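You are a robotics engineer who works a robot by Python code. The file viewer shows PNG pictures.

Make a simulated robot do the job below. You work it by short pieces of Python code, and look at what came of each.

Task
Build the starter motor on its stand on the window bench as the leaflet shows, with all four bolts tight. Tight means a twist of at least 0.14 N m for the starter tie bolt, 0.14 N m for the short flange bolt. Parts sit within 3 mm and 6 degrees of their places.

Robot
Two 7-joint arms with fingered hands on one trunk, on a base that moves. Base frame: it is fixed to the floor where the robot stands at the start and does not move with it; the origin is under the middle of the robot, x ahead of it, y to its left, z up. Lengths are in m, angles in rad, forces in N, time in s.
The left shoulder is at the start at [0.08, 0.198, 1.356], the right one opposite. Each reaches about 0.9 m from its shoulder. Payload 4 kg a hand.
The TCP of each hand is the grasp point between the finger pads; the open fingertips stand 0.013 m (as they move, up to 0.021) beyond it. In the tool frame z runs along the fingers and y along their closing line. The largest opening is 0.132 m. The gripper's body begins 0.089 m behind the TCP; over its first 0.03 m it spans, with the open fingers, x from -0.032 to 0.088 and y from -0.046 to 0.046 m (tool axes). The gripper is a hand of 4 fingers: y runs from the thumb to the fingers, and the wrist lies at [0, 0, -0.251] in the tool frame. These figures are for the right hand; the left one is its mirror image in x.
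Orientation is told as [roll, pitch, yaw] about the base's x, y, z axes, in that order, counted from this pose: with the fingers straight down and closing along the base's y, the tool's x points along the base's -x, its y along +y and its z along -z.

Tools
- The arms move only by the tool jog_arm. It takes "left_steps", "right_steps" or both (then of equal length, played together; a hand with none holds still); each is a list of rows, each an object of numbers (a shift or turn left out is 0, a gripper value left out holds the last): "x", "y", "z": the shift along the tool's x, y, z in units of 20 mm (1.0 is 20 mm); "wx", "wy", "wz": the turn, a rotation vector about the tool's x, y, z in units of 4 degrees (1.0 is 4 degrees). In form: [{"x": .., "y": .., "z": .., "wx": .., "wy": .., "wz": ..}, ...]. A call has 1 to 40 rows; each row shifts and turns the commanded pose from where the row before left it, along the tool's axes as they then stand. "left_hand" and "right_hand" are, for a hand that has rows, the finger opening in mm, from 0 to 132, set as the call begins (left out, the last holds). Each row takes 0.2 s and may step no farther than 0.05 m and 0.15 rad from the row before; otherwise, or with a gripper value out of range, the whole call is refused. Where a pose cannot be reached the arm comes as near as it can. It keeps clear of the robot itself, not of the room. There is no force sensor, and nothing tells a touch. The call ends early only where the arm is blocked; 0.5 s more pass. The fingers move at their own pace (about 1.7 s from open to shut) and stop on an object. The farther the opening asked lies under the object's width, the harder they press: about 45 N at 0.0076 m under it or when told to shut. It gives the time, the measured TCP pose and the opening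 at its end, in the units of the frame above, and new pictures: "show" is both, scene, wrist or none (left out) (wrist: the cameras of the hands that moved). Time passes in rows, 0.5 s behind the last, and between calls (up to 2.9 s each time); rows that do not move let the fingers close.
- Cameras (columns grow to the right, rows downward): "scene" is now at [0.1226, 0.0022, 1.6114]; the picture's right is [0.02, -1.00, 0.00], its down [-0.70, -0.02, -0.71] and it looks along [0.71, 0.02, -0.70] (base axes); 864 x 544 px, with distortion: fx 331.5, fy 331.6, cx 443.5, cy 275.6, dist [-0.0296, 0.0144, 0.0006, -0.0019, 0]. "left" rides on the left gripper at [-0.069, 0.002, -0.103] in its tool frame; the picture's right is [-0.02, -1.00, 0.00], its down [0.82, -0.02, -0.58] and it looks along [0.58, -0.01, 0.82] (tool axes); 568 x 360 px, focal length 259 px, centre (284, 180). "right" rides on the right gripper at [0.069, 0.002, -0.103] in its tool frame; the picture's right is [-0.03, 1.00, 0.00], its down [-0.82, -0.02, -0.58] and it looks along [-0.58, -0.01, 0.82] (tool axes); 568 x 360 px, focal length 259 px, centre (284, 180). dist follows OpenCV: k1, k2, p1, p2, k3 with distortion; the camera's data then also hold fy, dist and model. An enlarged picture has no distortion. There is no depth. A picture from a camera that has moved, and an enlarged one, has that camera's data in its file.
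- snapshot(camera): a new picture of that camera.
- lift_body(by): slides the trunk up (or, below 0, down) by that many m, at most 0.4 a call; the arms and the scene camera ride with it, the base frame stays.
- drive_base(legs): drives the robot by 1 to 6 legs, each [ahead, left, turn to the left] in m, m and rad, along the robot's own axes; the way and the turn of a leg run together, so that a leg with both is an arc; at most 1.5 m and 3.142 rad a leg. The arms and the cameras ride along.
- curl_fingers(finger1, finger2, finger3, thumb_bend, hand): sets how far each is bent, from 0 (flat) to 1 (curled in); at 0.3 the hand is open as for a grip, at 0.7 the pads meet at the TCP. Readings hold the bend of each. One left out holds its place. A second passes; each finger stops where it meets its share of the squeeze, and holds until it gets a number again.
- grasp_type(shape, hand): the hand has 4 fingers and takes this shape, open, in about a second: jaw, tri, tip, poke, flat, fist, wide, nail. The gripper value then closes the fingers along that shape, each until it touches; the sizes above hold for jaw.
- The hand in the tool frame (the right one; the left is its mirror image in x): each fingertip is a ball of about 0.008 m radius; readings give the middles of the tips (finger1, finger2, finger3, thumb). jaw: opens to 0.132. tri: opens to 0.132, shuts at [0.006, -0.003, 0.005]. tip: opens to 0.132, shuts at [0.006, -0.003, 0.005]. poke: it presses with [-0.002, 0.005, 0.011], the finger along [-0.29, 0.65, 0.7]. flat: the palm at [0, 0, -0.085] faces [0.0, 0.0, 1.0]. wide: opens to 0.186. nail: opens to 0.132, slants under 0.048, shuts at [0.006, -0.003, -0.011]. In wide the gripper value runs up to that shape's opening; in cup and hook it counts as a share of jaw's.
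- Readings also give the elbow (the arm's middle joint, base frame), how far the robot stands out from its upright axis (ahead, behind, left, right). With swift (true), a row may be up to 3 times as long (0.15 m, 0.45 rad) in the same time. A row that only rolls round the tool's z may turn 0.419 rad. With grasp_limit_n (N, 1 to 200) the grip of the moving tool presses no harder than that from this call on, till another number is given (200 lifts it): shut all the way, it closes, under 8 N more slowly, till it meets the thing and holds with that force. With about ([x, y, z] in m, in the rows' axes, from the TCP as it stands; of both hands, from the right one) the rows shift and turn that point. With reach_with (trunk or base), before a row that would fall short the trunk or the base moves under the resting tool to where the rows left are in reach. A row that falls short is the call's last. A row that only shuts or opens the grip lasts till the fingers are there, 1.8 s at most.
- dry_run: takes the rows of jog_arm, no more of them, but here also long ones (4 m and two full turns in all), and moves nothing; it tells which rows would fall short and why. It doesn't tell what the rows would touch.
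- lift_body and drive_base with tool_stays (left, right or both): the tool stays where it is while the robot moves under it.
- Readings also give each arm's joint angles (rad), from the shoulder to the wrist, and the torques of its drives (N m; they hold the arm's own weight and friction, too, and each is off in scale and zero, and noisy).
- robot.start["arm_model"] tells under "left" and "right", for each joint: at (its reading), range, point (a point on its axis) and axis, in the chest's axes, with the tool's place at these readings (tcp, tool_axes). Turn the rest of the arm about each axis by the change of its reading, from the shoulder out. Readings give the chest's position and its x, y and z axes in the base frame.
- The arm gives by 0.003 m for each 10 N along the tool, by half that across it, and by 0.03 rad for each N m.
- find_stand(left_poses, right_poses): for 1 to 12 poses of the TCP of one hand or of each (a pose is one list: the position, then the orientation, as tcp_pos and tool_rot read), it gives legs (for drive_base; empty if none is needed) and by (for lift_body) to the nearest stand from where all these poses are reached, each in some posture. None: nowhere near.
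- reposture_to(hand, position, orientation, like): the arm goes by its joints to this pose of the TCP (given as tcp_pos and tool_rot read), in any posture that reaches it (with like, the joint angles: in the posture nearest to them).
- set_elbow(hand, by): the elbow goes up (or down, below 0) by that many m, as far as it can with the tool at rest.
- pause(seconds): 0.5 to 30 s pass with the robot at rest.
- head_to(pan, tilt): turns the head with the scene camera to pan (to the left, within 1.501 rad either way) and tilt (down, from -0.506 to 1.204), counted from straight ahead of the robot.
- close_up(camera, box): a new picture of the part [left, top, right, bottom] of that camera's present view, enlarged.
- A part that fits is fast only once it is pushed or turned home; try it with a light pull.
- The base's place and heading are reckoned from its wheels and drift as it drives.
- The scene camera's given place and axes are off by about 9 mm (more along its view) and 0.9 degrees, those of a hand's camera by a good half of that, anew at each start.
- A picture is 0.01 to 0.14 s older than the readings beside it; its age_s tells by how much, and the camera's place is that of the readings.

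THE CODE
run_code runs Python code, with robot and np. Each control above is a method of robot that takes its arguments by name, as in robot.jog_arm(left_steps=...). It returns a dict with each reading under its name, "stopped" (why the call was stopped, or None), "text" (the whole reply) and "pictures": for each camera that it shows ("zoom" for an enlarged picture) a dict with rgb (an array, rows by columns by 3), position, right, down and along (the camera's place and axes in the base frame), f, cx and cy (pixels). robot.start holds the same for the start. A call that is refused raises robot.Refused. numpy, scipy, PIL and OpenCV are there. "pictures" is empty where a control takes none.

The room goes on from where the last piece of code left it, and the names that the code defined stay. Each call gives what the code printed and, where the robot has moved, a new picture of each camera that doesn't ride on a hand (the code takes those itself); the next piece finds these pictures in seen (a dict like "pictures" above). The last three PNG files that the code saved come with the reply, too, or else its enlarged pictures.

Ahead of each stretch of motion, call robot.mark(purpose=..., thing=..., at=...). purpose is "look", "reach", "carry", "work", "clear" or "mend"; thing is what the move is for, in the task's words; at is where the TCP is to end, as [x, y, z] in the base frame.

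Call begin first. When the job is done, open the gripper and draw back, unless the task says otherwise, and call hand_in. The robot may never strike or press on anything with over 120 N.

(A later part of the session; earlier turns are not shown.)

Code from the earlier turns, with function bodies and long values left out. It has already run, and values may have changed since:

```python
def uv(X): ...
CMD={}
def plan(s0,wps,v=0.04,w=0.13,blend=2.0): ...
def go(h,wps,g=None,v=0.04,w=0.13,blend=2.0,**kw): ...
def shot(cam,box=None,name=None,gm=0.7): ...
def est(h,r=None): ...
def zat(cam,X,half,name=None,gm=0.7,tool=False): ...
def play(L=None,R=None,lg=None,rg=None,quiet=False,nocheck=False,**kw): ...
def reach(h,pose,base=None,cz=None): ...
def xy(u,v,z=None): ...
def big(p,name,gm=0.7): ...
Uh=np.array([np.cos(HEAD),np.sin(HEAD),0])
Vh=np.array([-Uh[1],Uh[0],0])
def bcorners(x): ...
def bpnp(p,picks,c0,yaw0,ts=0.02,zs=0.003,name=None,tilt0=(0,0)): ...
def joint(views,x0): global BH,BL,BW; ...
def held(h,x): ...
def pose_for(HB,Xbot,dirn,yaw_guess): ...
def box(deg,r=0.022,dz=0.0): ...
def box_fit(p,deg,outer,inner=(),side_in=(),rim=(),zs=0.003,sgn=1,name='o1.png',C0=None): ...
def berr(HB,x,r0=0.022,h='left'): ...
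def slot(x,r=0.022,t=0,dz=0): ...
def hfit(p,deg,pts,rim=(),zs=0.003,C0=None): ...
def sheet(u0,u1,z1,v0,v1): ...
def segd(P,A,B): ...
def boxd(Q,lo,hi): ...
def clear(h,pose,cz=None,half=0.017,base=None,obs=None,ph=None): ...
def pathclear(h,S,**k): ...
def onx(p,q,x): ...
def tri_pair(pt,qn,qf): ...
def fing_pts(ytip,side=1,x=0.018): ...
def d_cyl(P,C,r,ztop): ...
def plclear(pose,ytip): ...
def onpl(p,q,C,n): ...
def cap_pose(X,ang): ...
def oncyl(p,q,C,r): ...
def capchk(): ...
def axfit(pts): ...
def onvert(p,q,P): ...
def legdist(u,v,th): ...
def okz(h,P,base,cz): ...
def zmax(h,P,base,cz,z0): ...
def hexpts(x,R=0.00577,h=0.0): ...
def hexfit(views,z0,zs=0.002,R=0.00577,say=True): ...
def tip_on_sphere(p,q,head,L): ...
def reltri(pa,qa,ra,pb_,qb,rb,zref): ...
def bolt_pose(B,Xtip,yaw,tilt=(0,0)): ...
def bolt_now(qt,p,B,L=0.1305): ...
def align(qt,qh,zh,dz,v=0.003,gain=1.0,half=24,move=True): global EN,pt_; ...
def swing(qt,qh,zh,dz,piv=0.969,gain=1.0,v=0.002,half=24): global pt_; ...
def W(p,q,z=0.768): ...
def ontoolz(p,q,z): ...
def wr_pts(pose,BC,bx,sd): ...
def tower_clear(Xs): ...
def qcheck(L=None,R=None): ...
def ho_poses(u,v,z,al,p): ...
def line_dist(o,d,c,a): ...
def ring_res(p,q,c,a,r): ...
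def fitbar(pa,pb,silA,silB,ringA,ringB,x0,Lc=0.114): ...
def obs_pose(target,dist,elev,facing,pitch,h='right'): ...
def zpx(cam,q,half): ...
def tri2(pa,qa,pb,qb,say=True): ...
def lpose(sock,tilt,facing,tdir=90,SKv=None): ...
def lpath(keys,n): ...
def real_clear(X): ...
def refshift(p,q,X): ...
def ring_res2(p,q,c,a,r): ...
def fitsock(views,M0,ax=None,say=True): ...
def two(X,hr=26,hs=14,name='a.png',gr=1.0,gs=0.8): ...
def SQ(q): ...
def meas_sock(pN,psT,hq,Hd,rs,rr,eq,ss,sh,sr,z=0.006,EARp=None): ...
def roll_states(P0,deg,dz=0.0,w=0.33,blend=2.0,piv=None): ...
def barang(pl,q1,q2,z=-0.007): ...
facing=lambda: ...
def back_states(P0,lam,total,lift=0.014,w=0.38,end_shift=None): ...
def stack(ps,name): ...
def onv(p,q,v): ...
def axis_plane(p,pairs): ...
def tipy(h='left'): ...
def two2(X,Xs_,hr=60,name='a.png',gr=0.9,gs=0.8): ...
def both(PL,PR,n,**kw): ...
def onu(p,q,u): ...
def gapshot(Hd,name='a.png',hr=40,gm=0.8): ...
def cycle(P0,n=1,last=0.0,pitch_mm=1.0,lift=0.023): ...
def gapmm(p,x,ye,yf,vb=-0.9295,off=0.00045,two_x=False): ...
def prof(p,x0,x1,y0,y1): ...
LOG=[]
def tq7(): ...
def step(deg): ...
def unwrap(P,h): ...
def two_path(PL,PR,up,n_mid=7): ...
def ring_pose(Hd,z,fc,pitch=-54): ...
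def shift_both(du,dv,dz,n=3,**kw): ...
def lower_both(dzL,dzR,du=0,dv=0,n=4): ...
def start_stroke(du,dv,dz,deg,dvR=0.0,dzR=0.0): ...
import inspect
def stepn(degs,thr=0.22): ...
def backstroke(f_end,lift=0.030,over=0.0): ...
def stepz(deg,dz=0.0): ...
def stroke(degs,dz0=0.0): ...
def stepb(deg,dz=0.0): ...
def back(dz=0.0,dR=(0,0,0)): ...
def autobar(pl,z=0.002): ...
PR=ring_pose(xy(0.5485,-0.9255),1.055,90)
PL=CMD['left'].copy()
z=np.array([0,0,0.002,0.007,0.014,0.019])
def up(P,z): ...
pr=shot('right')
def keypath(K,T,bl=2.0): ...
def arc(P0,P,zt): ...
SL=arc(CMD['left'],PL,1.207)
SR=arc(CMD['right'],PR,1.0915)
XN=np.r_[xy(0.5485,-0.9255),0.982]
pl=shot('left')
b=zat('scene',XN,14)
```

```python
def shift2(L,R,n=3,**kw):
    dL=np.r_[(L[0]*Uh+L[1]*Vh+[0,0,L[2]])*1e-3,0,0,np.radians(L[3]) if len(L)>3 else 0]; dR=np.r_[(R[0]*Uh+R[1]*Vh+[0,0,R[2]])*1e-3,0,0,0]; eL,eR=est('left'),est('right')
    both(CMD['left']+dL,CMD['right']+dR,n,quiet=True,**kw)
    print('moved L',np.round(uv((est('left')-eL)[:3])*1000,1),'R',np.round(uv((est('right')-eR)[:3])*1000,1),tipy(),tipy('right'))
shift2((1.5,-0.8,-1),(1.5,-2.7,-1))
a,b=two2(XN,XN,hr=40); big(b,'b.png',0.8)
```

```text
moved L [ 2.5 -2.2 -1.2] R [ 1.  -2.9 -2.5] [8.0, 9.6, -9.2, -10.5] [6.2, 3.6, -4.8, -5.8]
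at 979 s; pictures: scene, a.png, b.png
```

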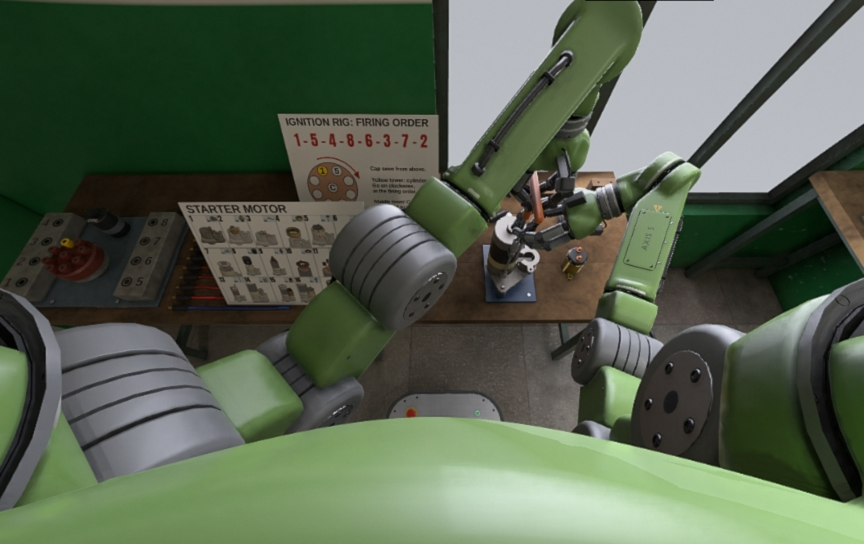

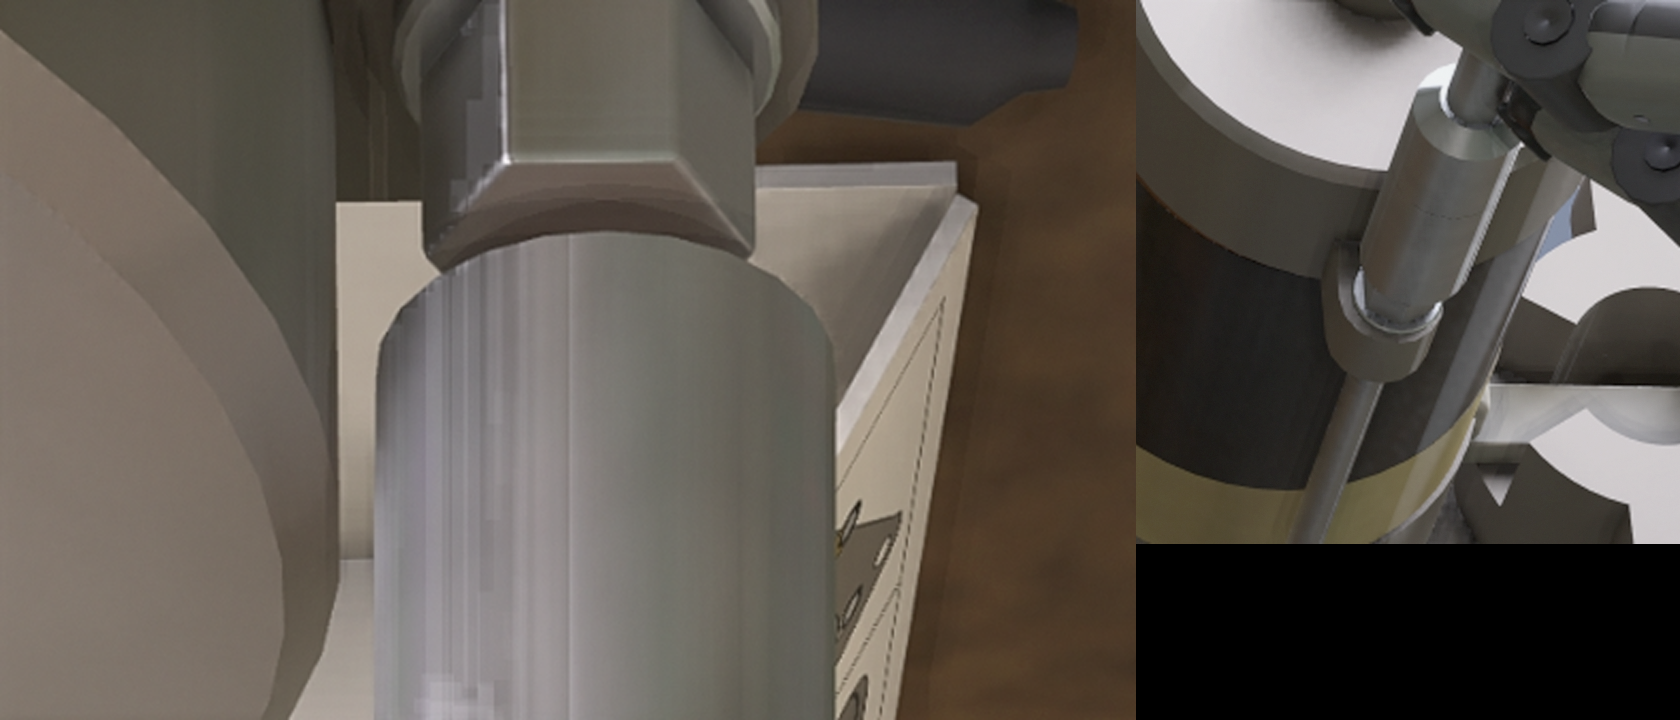

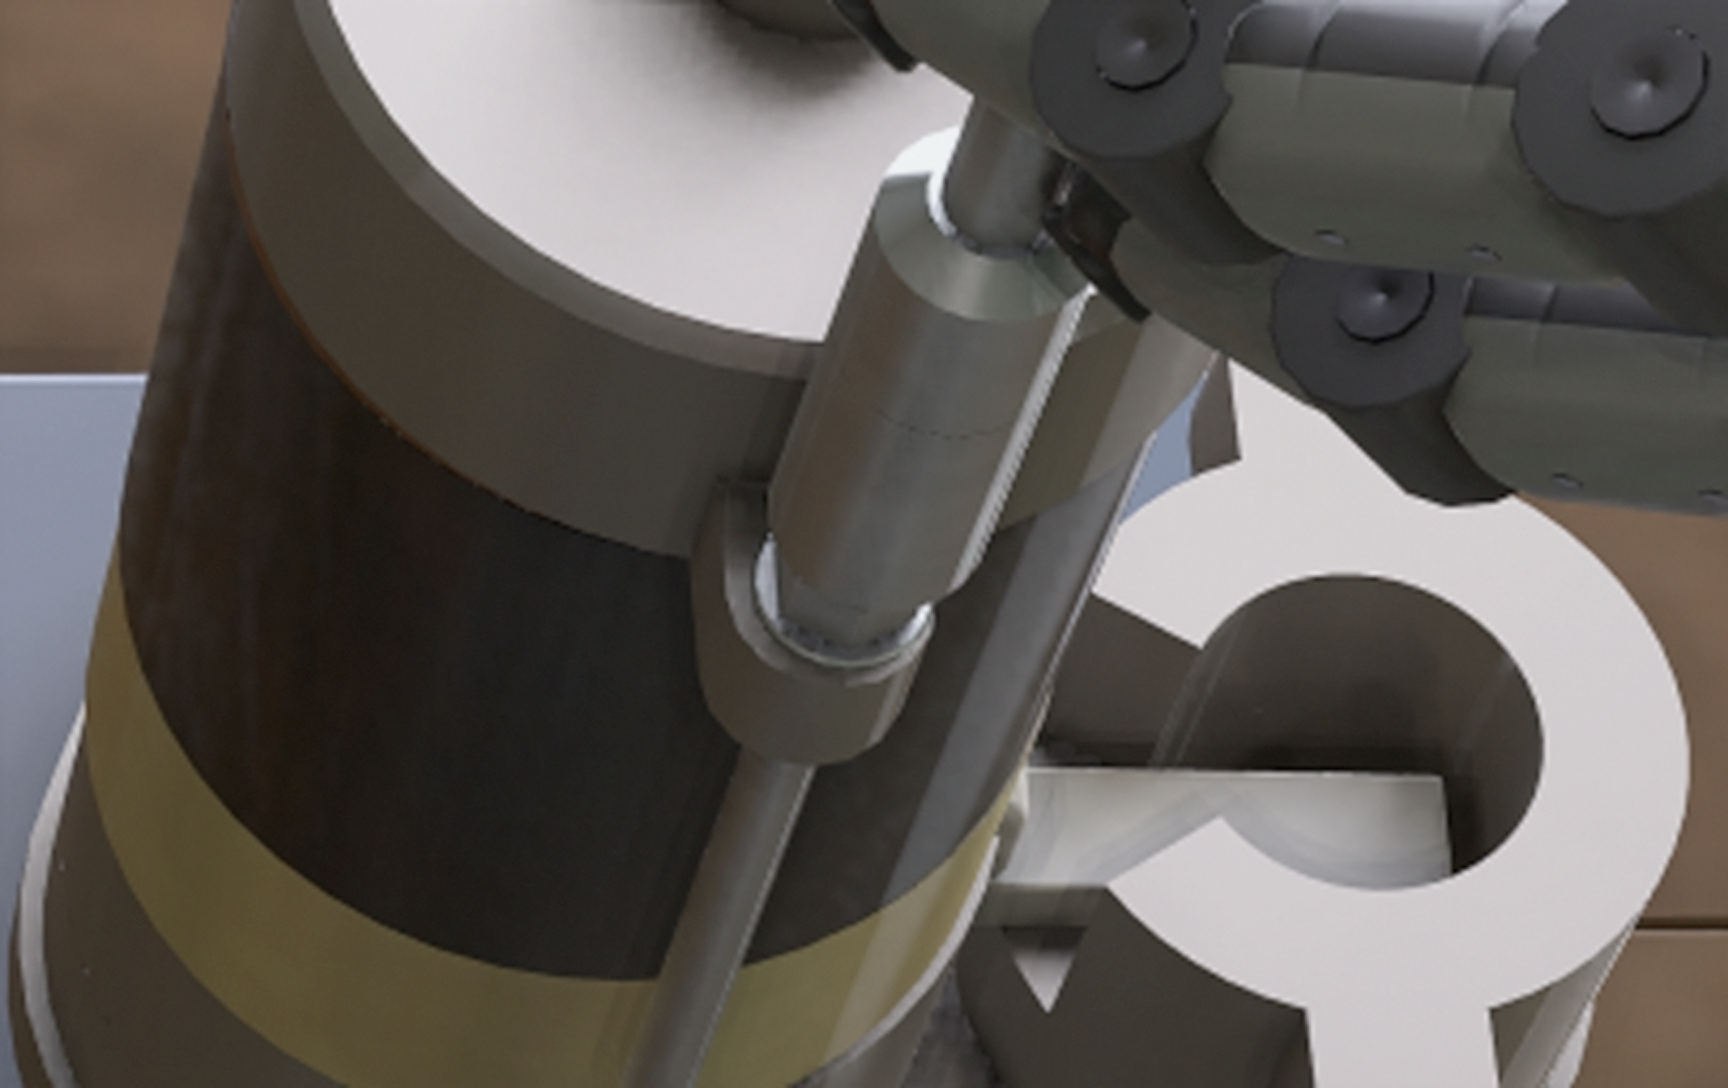

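```python
lower_both(10.5,7.5,du=0.5)
a,b=two2(XN,XN,hr=40)
pl=shot('left'); big(pl,'b.png')
```

```text
[ 0.548  -0.9316  1.1599] [ 0.5499 -0.934   1.0472] [10.3, 9.6, -8.6, -10.2] [5.6, 5.4, -3.2, -2.9]
at 981 s; pictures: scene, a.png, b.png
```

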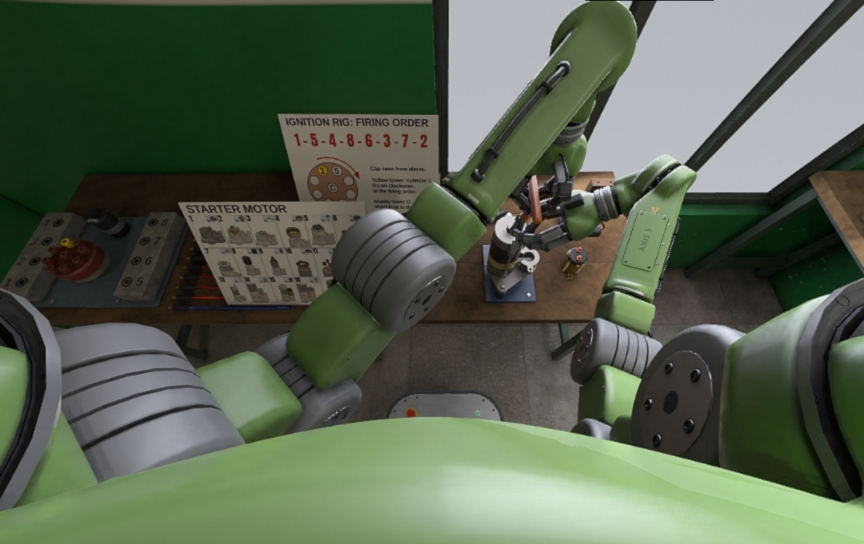

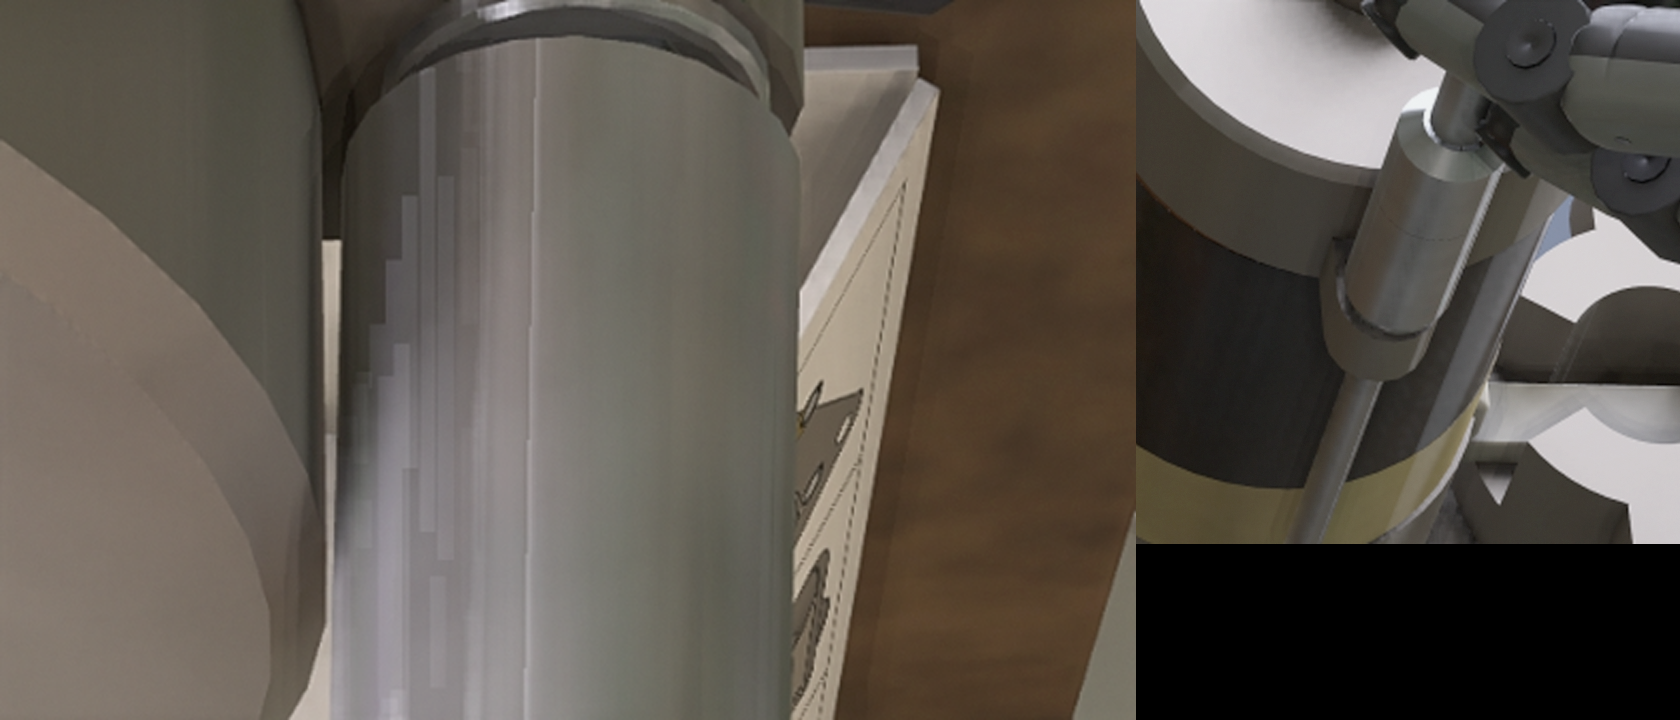

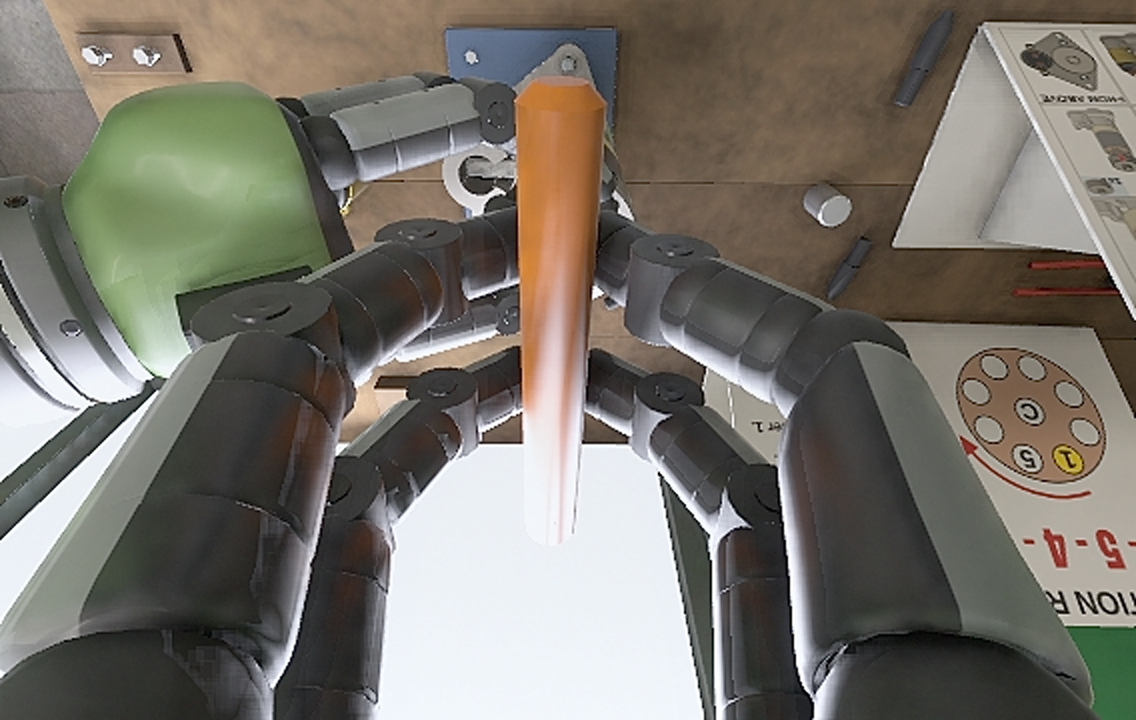

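```python
PL=CMD['left'].copy(); PL[:3]+=(0.0*Uh+4.0*Vh+[0,0,5.0])*1e-3; PL[5]-=np.radians(28)
PR=CMD['right'].copy(); PR[:3]+=(-1.6*Uh+1.5*Vh+[0,0,-1.0])*1e-3
robot.mark(purpose='work',thing='starter tie bolt (near)',at=[float(x) for x in PL[:3]])
P0=CMD['left']; fl=[(0,0,0),(0,0,0),(0.3,0,0),(0.8,0.3,0.1),(1,0.8,0.37),(1,1,0.66),(1,1,0.9),(1,1,1)]
SL=np.array([P0+(PL-P0)*np.array([a,a,b_,0,0,c_]) for a,b_,c_ in fl]); SR=np.array([CMD['right']+(PR-CMD['right'])*a for a,_,_ in fl])
play(L=SL,R=SR,lg=40,quiet=True)
print(facing(),tipy(),tipy('right'),uv(est('left')[:3]),uv(est('right')[:3]),tq7())
a,b=two2(XN,XN,hr=40)
pl=shot('left'); big(pl,'b.png')
```

```text
-29.714350817991658 [26.9, 27.7, -28.7, -28.0] [4.6, 5.4, -3.2, -2.9] [ 0.5484 -0.9277  1.1656] [ 0.549  -0.9325  1.0455] 0.09
at 984 s; pictures: scene, a.png, b.png
```

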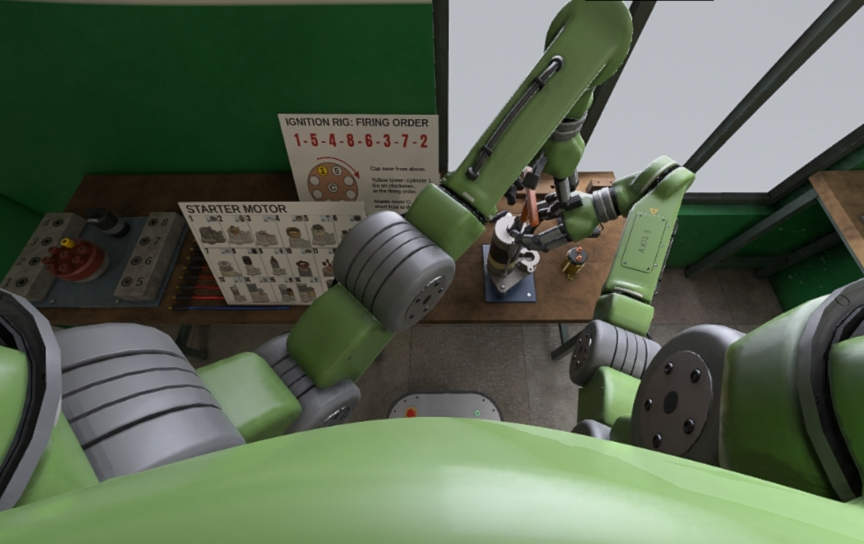

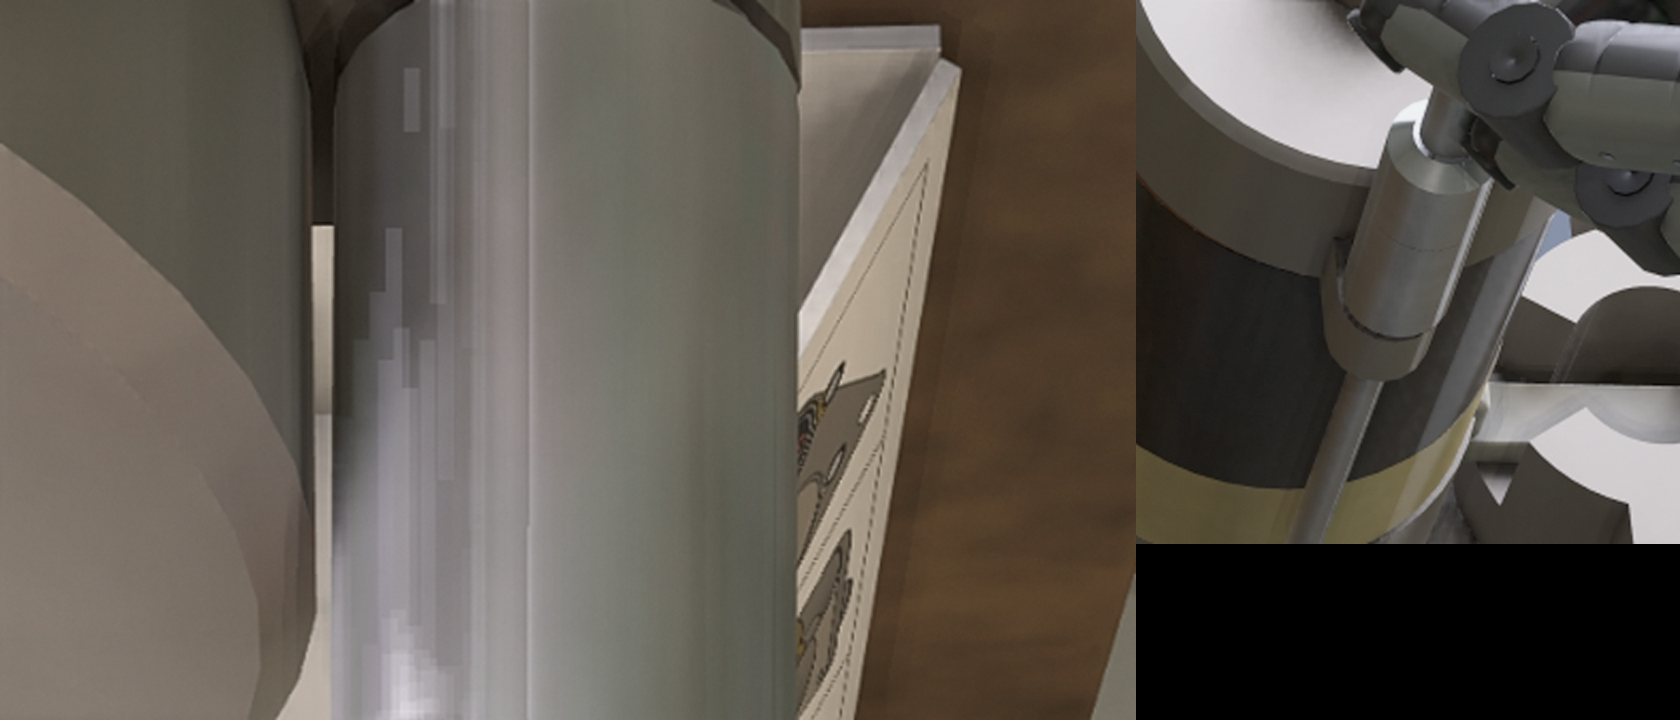

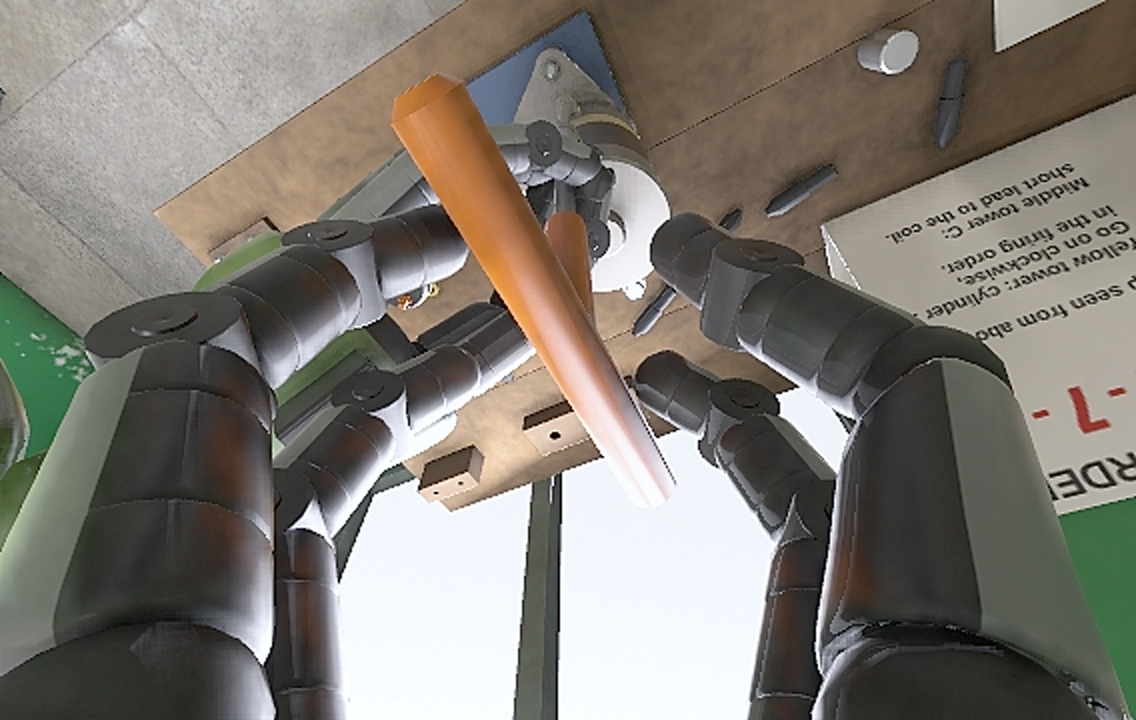

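```python
LOG.clear()
for i in range(10):
    stepb(15,-0.001 if i==0 else 0)
    if np.mean([l[1] for l in LOG[-3:]])<-0.19 or max(abs(np.array(LOG[-1][3])))>33: break
pl=shot('left'); big(pl,'b.png')
a,b=two2(XN-[0,0,0.006],XN,hr=40)
```

```text
(-44.7, 0.05, -1, [26.9, 27.7, -28.5, -28.0], 1.1634) [ 0.5482 -0.9315  1.0451]
(-59.5, -0.11, 3, [29.7, 27.7, -29.7, -28.0], 1.1634) [ 0.5494 -0.932   1.0461]
(-74.6, -0.15, 1, [29.0, 27.7, -28.5, -28.0], 1.1626) [ 0.5489 -0.9318  1.046 ]
(-89.9, -0.21, -3, [27.7, 27.7, -28.6, -28.0], 1.163) [ 0.5495 -0.9319  1.0465]
(-104.4, -0.23, 4, [27.7, 27.7, -28.6, -28.0], 1.1622) [ 0.5489 -0.9318  1.0461]
at 988 s; pictures: scene, b.png, a.png
```

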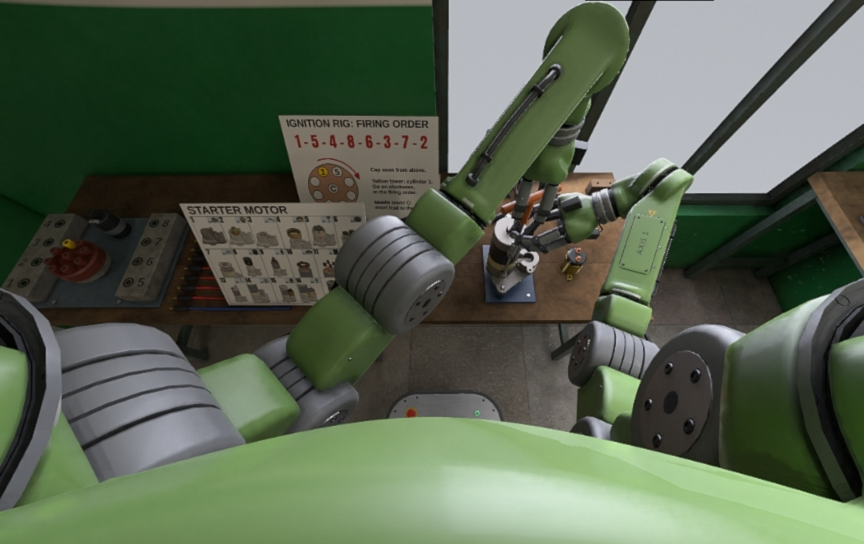

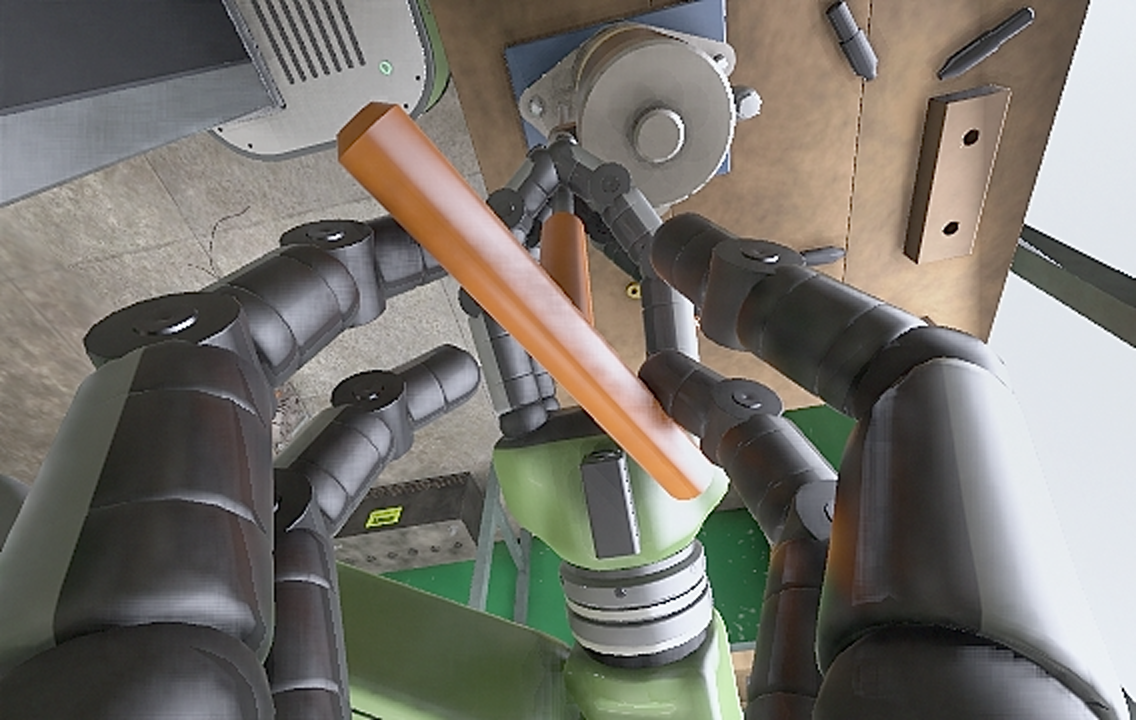

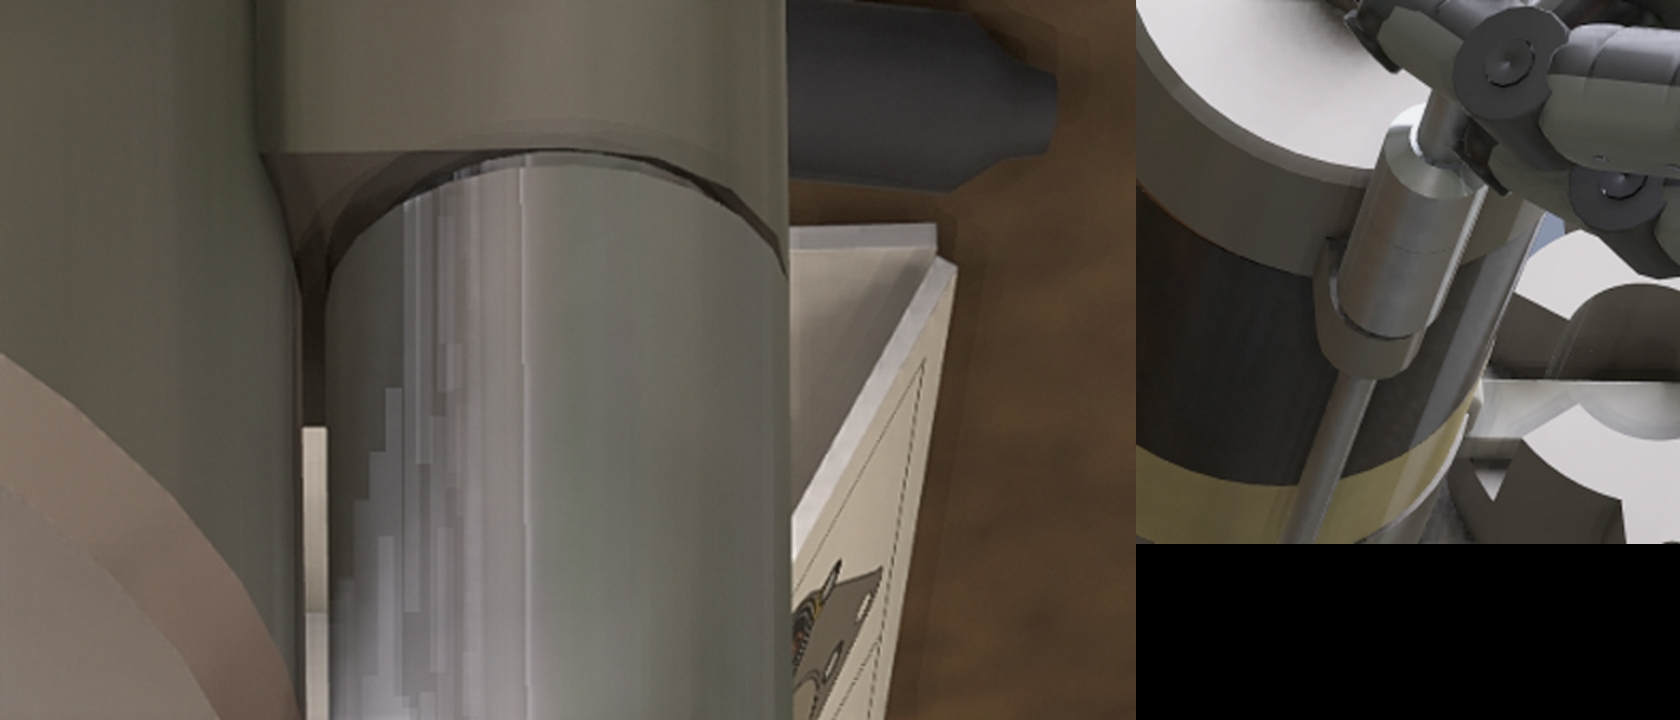

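```python
stepb(12)
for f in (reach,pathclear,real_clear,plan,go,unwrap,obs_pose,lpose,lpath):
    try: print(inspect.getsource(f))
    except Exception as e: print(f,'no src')
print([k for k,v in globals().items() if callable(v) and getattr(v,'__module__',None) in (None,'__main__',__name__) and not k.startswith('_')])
```

```text
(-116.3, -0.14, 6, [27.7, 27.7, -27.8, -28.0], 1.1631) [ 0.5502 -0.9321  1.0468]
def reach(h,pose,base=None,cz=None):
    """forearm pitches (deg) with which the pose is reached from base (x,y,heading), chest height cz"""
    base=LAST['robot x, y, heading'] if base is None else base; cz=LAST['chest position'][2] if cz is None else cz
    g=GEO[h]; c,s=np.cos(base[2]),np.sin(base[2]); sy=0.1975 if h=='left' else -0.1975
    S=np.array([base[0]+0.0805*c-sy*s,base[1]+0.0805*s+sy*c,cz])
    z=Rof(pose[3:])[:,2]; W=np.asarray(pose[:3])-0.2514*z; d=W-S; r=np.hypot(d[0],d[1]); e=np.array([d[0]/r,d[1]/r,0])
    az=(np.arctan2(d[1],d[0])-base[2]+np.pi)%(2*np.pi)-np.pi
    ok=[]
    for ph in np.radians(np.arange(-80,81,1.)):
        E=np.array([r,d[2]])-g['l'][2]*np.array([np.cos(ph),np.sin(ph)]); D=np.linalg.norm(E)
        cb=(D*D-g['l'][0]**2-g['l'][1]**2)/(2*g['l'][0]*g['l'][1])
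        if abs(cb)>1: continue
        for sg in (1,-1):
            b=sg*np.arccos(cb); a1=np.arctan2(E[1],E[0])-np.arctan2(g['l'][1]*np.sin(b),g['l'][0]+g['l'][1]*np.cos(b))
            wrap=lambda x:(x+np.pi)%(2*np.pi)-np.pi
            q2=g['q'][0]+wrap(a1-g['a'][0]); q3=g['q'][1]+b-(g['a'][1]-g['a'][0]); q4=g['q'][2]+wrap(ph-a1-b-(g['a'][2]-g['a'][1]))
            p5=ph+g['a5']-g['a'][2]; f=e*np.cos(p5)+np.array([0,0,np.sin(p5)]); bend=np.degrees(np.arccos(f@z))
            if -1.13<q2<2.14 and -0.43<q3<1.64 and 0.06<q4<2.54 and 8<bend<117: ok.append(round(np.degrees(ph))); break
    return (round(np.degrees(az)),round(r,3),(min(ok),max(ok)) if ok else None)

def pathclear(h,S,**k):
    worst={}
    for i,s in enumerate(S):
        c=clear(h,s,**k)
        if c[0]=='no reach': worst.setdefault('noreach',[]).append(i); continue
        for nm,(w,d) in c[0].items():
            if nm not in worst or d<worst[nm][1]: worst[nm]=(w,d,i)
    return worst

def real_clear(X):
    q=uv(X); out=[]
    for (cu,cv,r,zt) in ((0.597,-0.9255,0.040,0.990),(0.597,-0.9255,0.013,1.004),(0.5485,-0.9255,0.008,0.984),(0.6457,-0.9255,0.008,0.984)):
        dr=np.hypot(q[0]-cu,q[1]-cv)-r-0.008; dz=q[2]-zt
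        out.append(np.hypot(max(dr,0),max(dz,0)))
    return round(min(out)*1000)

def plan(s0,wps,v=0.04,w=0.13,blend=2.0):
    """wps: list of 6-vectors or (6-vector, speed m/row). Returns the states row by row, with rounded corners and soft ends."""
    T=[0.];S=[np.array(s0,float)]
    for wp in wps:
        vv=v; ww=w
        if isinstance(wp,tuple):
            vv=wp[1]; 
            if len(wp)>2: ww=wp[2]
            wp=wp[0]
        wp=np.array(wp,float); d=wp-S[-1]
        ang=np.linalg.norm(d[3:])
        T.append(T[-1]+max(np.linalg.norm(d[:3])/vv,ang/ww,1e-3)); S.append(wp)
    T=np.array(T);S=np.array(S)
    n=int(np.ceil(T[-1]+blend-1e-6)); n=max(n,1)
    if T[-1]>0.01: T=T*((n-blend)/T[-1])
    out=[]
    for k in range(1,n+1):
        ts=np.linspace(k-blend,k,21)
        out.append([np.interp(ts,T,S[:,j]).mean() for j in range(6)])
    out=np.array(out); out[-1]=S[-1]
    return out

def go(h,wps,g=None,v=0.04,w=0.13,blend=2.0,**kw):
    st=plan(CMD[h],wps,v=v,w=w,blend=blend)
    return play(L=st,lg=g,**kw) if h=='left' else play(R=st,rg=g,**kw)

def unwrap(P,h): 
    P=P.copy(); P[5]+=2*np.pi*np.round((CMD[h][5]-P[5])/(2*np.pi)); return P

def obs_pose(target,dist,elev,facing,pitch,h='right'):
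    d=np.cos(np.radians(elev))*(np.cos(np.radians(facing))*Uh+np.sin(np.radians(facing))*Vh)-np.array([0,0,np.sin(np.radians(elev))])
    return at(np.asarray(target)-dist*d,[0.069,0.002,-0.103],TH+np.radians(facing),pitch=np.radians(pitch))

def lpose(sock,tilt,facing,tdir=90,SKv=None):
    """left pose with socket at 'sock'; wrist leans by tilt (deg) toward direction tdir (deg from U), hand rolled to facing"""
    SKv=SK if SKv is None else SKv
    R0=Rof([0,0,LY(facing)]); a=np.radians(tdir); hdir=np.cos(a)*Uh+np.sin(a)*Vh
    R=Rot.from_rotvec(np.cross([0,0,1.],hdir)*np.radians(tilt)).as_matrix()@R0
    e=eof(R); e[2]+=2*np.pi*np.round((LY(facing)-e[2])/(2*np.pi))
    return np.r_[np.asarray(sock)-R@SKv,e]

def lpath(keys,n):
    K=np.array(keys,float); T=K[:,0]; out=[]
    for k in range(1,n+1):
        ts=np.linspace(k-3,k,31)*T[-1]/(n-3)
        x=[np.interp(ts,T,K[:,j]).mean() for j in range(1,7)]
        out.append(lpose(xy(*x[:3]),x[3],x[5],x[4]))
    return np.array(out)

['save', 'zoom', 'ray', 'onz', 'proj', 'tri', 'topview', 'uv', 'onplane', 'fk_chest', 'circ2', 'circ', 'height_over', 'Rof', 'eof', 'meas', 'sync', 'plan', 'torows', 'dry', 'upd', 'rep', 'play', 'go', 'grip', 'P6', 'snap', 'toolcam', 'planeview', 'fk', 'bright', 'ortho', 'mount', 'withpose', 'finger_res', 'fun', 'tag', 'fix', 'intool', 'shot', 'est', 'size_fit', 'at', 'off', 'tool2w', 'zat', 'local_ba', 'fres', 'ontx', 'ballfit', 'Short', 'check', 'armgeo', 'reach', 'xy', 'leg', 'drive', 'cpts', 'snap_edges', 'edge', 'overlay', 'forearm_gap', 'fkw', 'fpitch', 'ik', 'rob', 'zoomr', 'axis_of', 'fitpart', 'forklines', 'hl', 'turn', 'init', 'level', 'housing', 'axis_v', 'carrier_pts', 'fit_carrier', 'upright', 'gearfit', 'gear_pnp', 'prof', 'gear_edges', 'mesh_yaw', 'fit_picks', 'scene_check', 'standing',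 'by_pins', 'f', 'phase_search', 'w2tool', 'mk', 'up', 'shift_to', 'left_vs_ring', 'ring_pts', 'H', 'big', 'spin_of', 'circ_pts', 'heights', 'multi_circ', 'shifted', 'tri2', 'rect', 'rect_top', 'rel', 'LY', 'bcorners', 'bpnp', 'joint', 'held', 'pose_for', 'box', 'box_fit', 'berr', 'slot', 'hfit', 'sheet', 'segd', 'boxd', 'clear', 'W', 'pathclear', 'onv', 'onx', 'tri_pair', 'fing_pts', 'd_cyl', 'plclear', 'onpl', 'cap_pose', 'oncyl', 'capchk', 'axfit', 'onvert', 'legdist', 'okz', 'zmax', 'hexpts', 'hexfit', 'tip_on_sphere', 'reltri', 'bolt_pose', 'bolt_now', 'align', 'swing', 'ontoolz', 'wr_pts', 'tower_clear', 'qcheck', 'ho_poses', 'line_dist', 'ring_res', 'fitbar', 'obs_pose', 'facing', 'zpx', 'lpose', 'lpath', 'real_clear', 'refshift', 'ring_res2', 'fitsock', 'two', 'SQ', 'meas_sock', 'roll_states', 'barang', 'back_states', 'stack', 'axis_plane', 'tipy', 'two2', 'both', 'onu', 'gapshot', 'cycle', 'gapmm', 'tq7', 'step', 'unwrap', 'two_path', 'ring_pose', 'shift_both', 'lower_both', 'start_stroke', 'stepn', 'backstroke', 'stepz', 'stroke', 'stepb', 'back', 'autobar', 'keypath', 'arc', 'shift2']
at 988 s; pictures: scene
```

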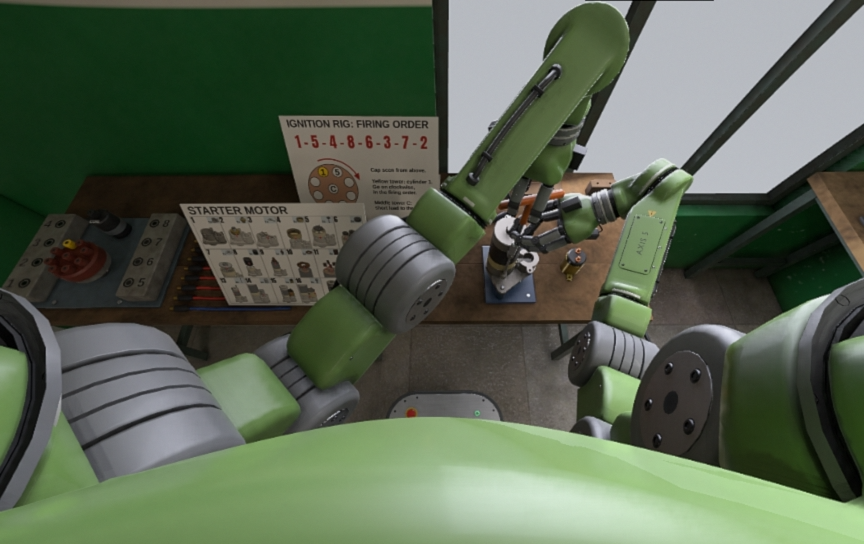

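```python
ps=shot('scene'); big(ps,'a.png')
pl=shot('left'); big(pl,'b.png')
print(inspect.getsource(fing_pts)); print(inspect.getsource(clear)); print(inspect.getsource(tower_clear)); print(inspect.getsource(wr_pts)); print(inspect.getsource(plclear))
```

```text
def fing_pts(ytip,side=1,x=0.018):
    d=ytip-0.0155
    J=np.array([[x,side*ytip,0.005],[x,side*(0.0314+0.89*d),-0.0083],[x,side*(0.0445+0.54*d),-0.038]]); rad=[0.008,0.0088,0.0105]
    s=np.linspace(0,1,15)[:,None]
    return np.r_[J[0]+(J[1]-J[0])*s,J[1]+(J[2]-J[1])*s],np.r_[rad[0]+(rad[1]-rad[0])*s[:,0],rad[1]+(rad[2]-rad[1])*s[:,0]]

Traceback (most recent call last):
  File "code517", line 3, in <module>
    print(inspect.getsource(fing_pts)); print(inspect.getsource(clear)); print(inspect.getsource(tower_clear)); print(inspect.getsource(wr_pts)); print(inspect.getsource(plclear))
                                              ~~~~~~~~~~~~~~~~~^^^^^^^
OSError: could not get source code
at 988 s; pictures: a.png, b.png
```

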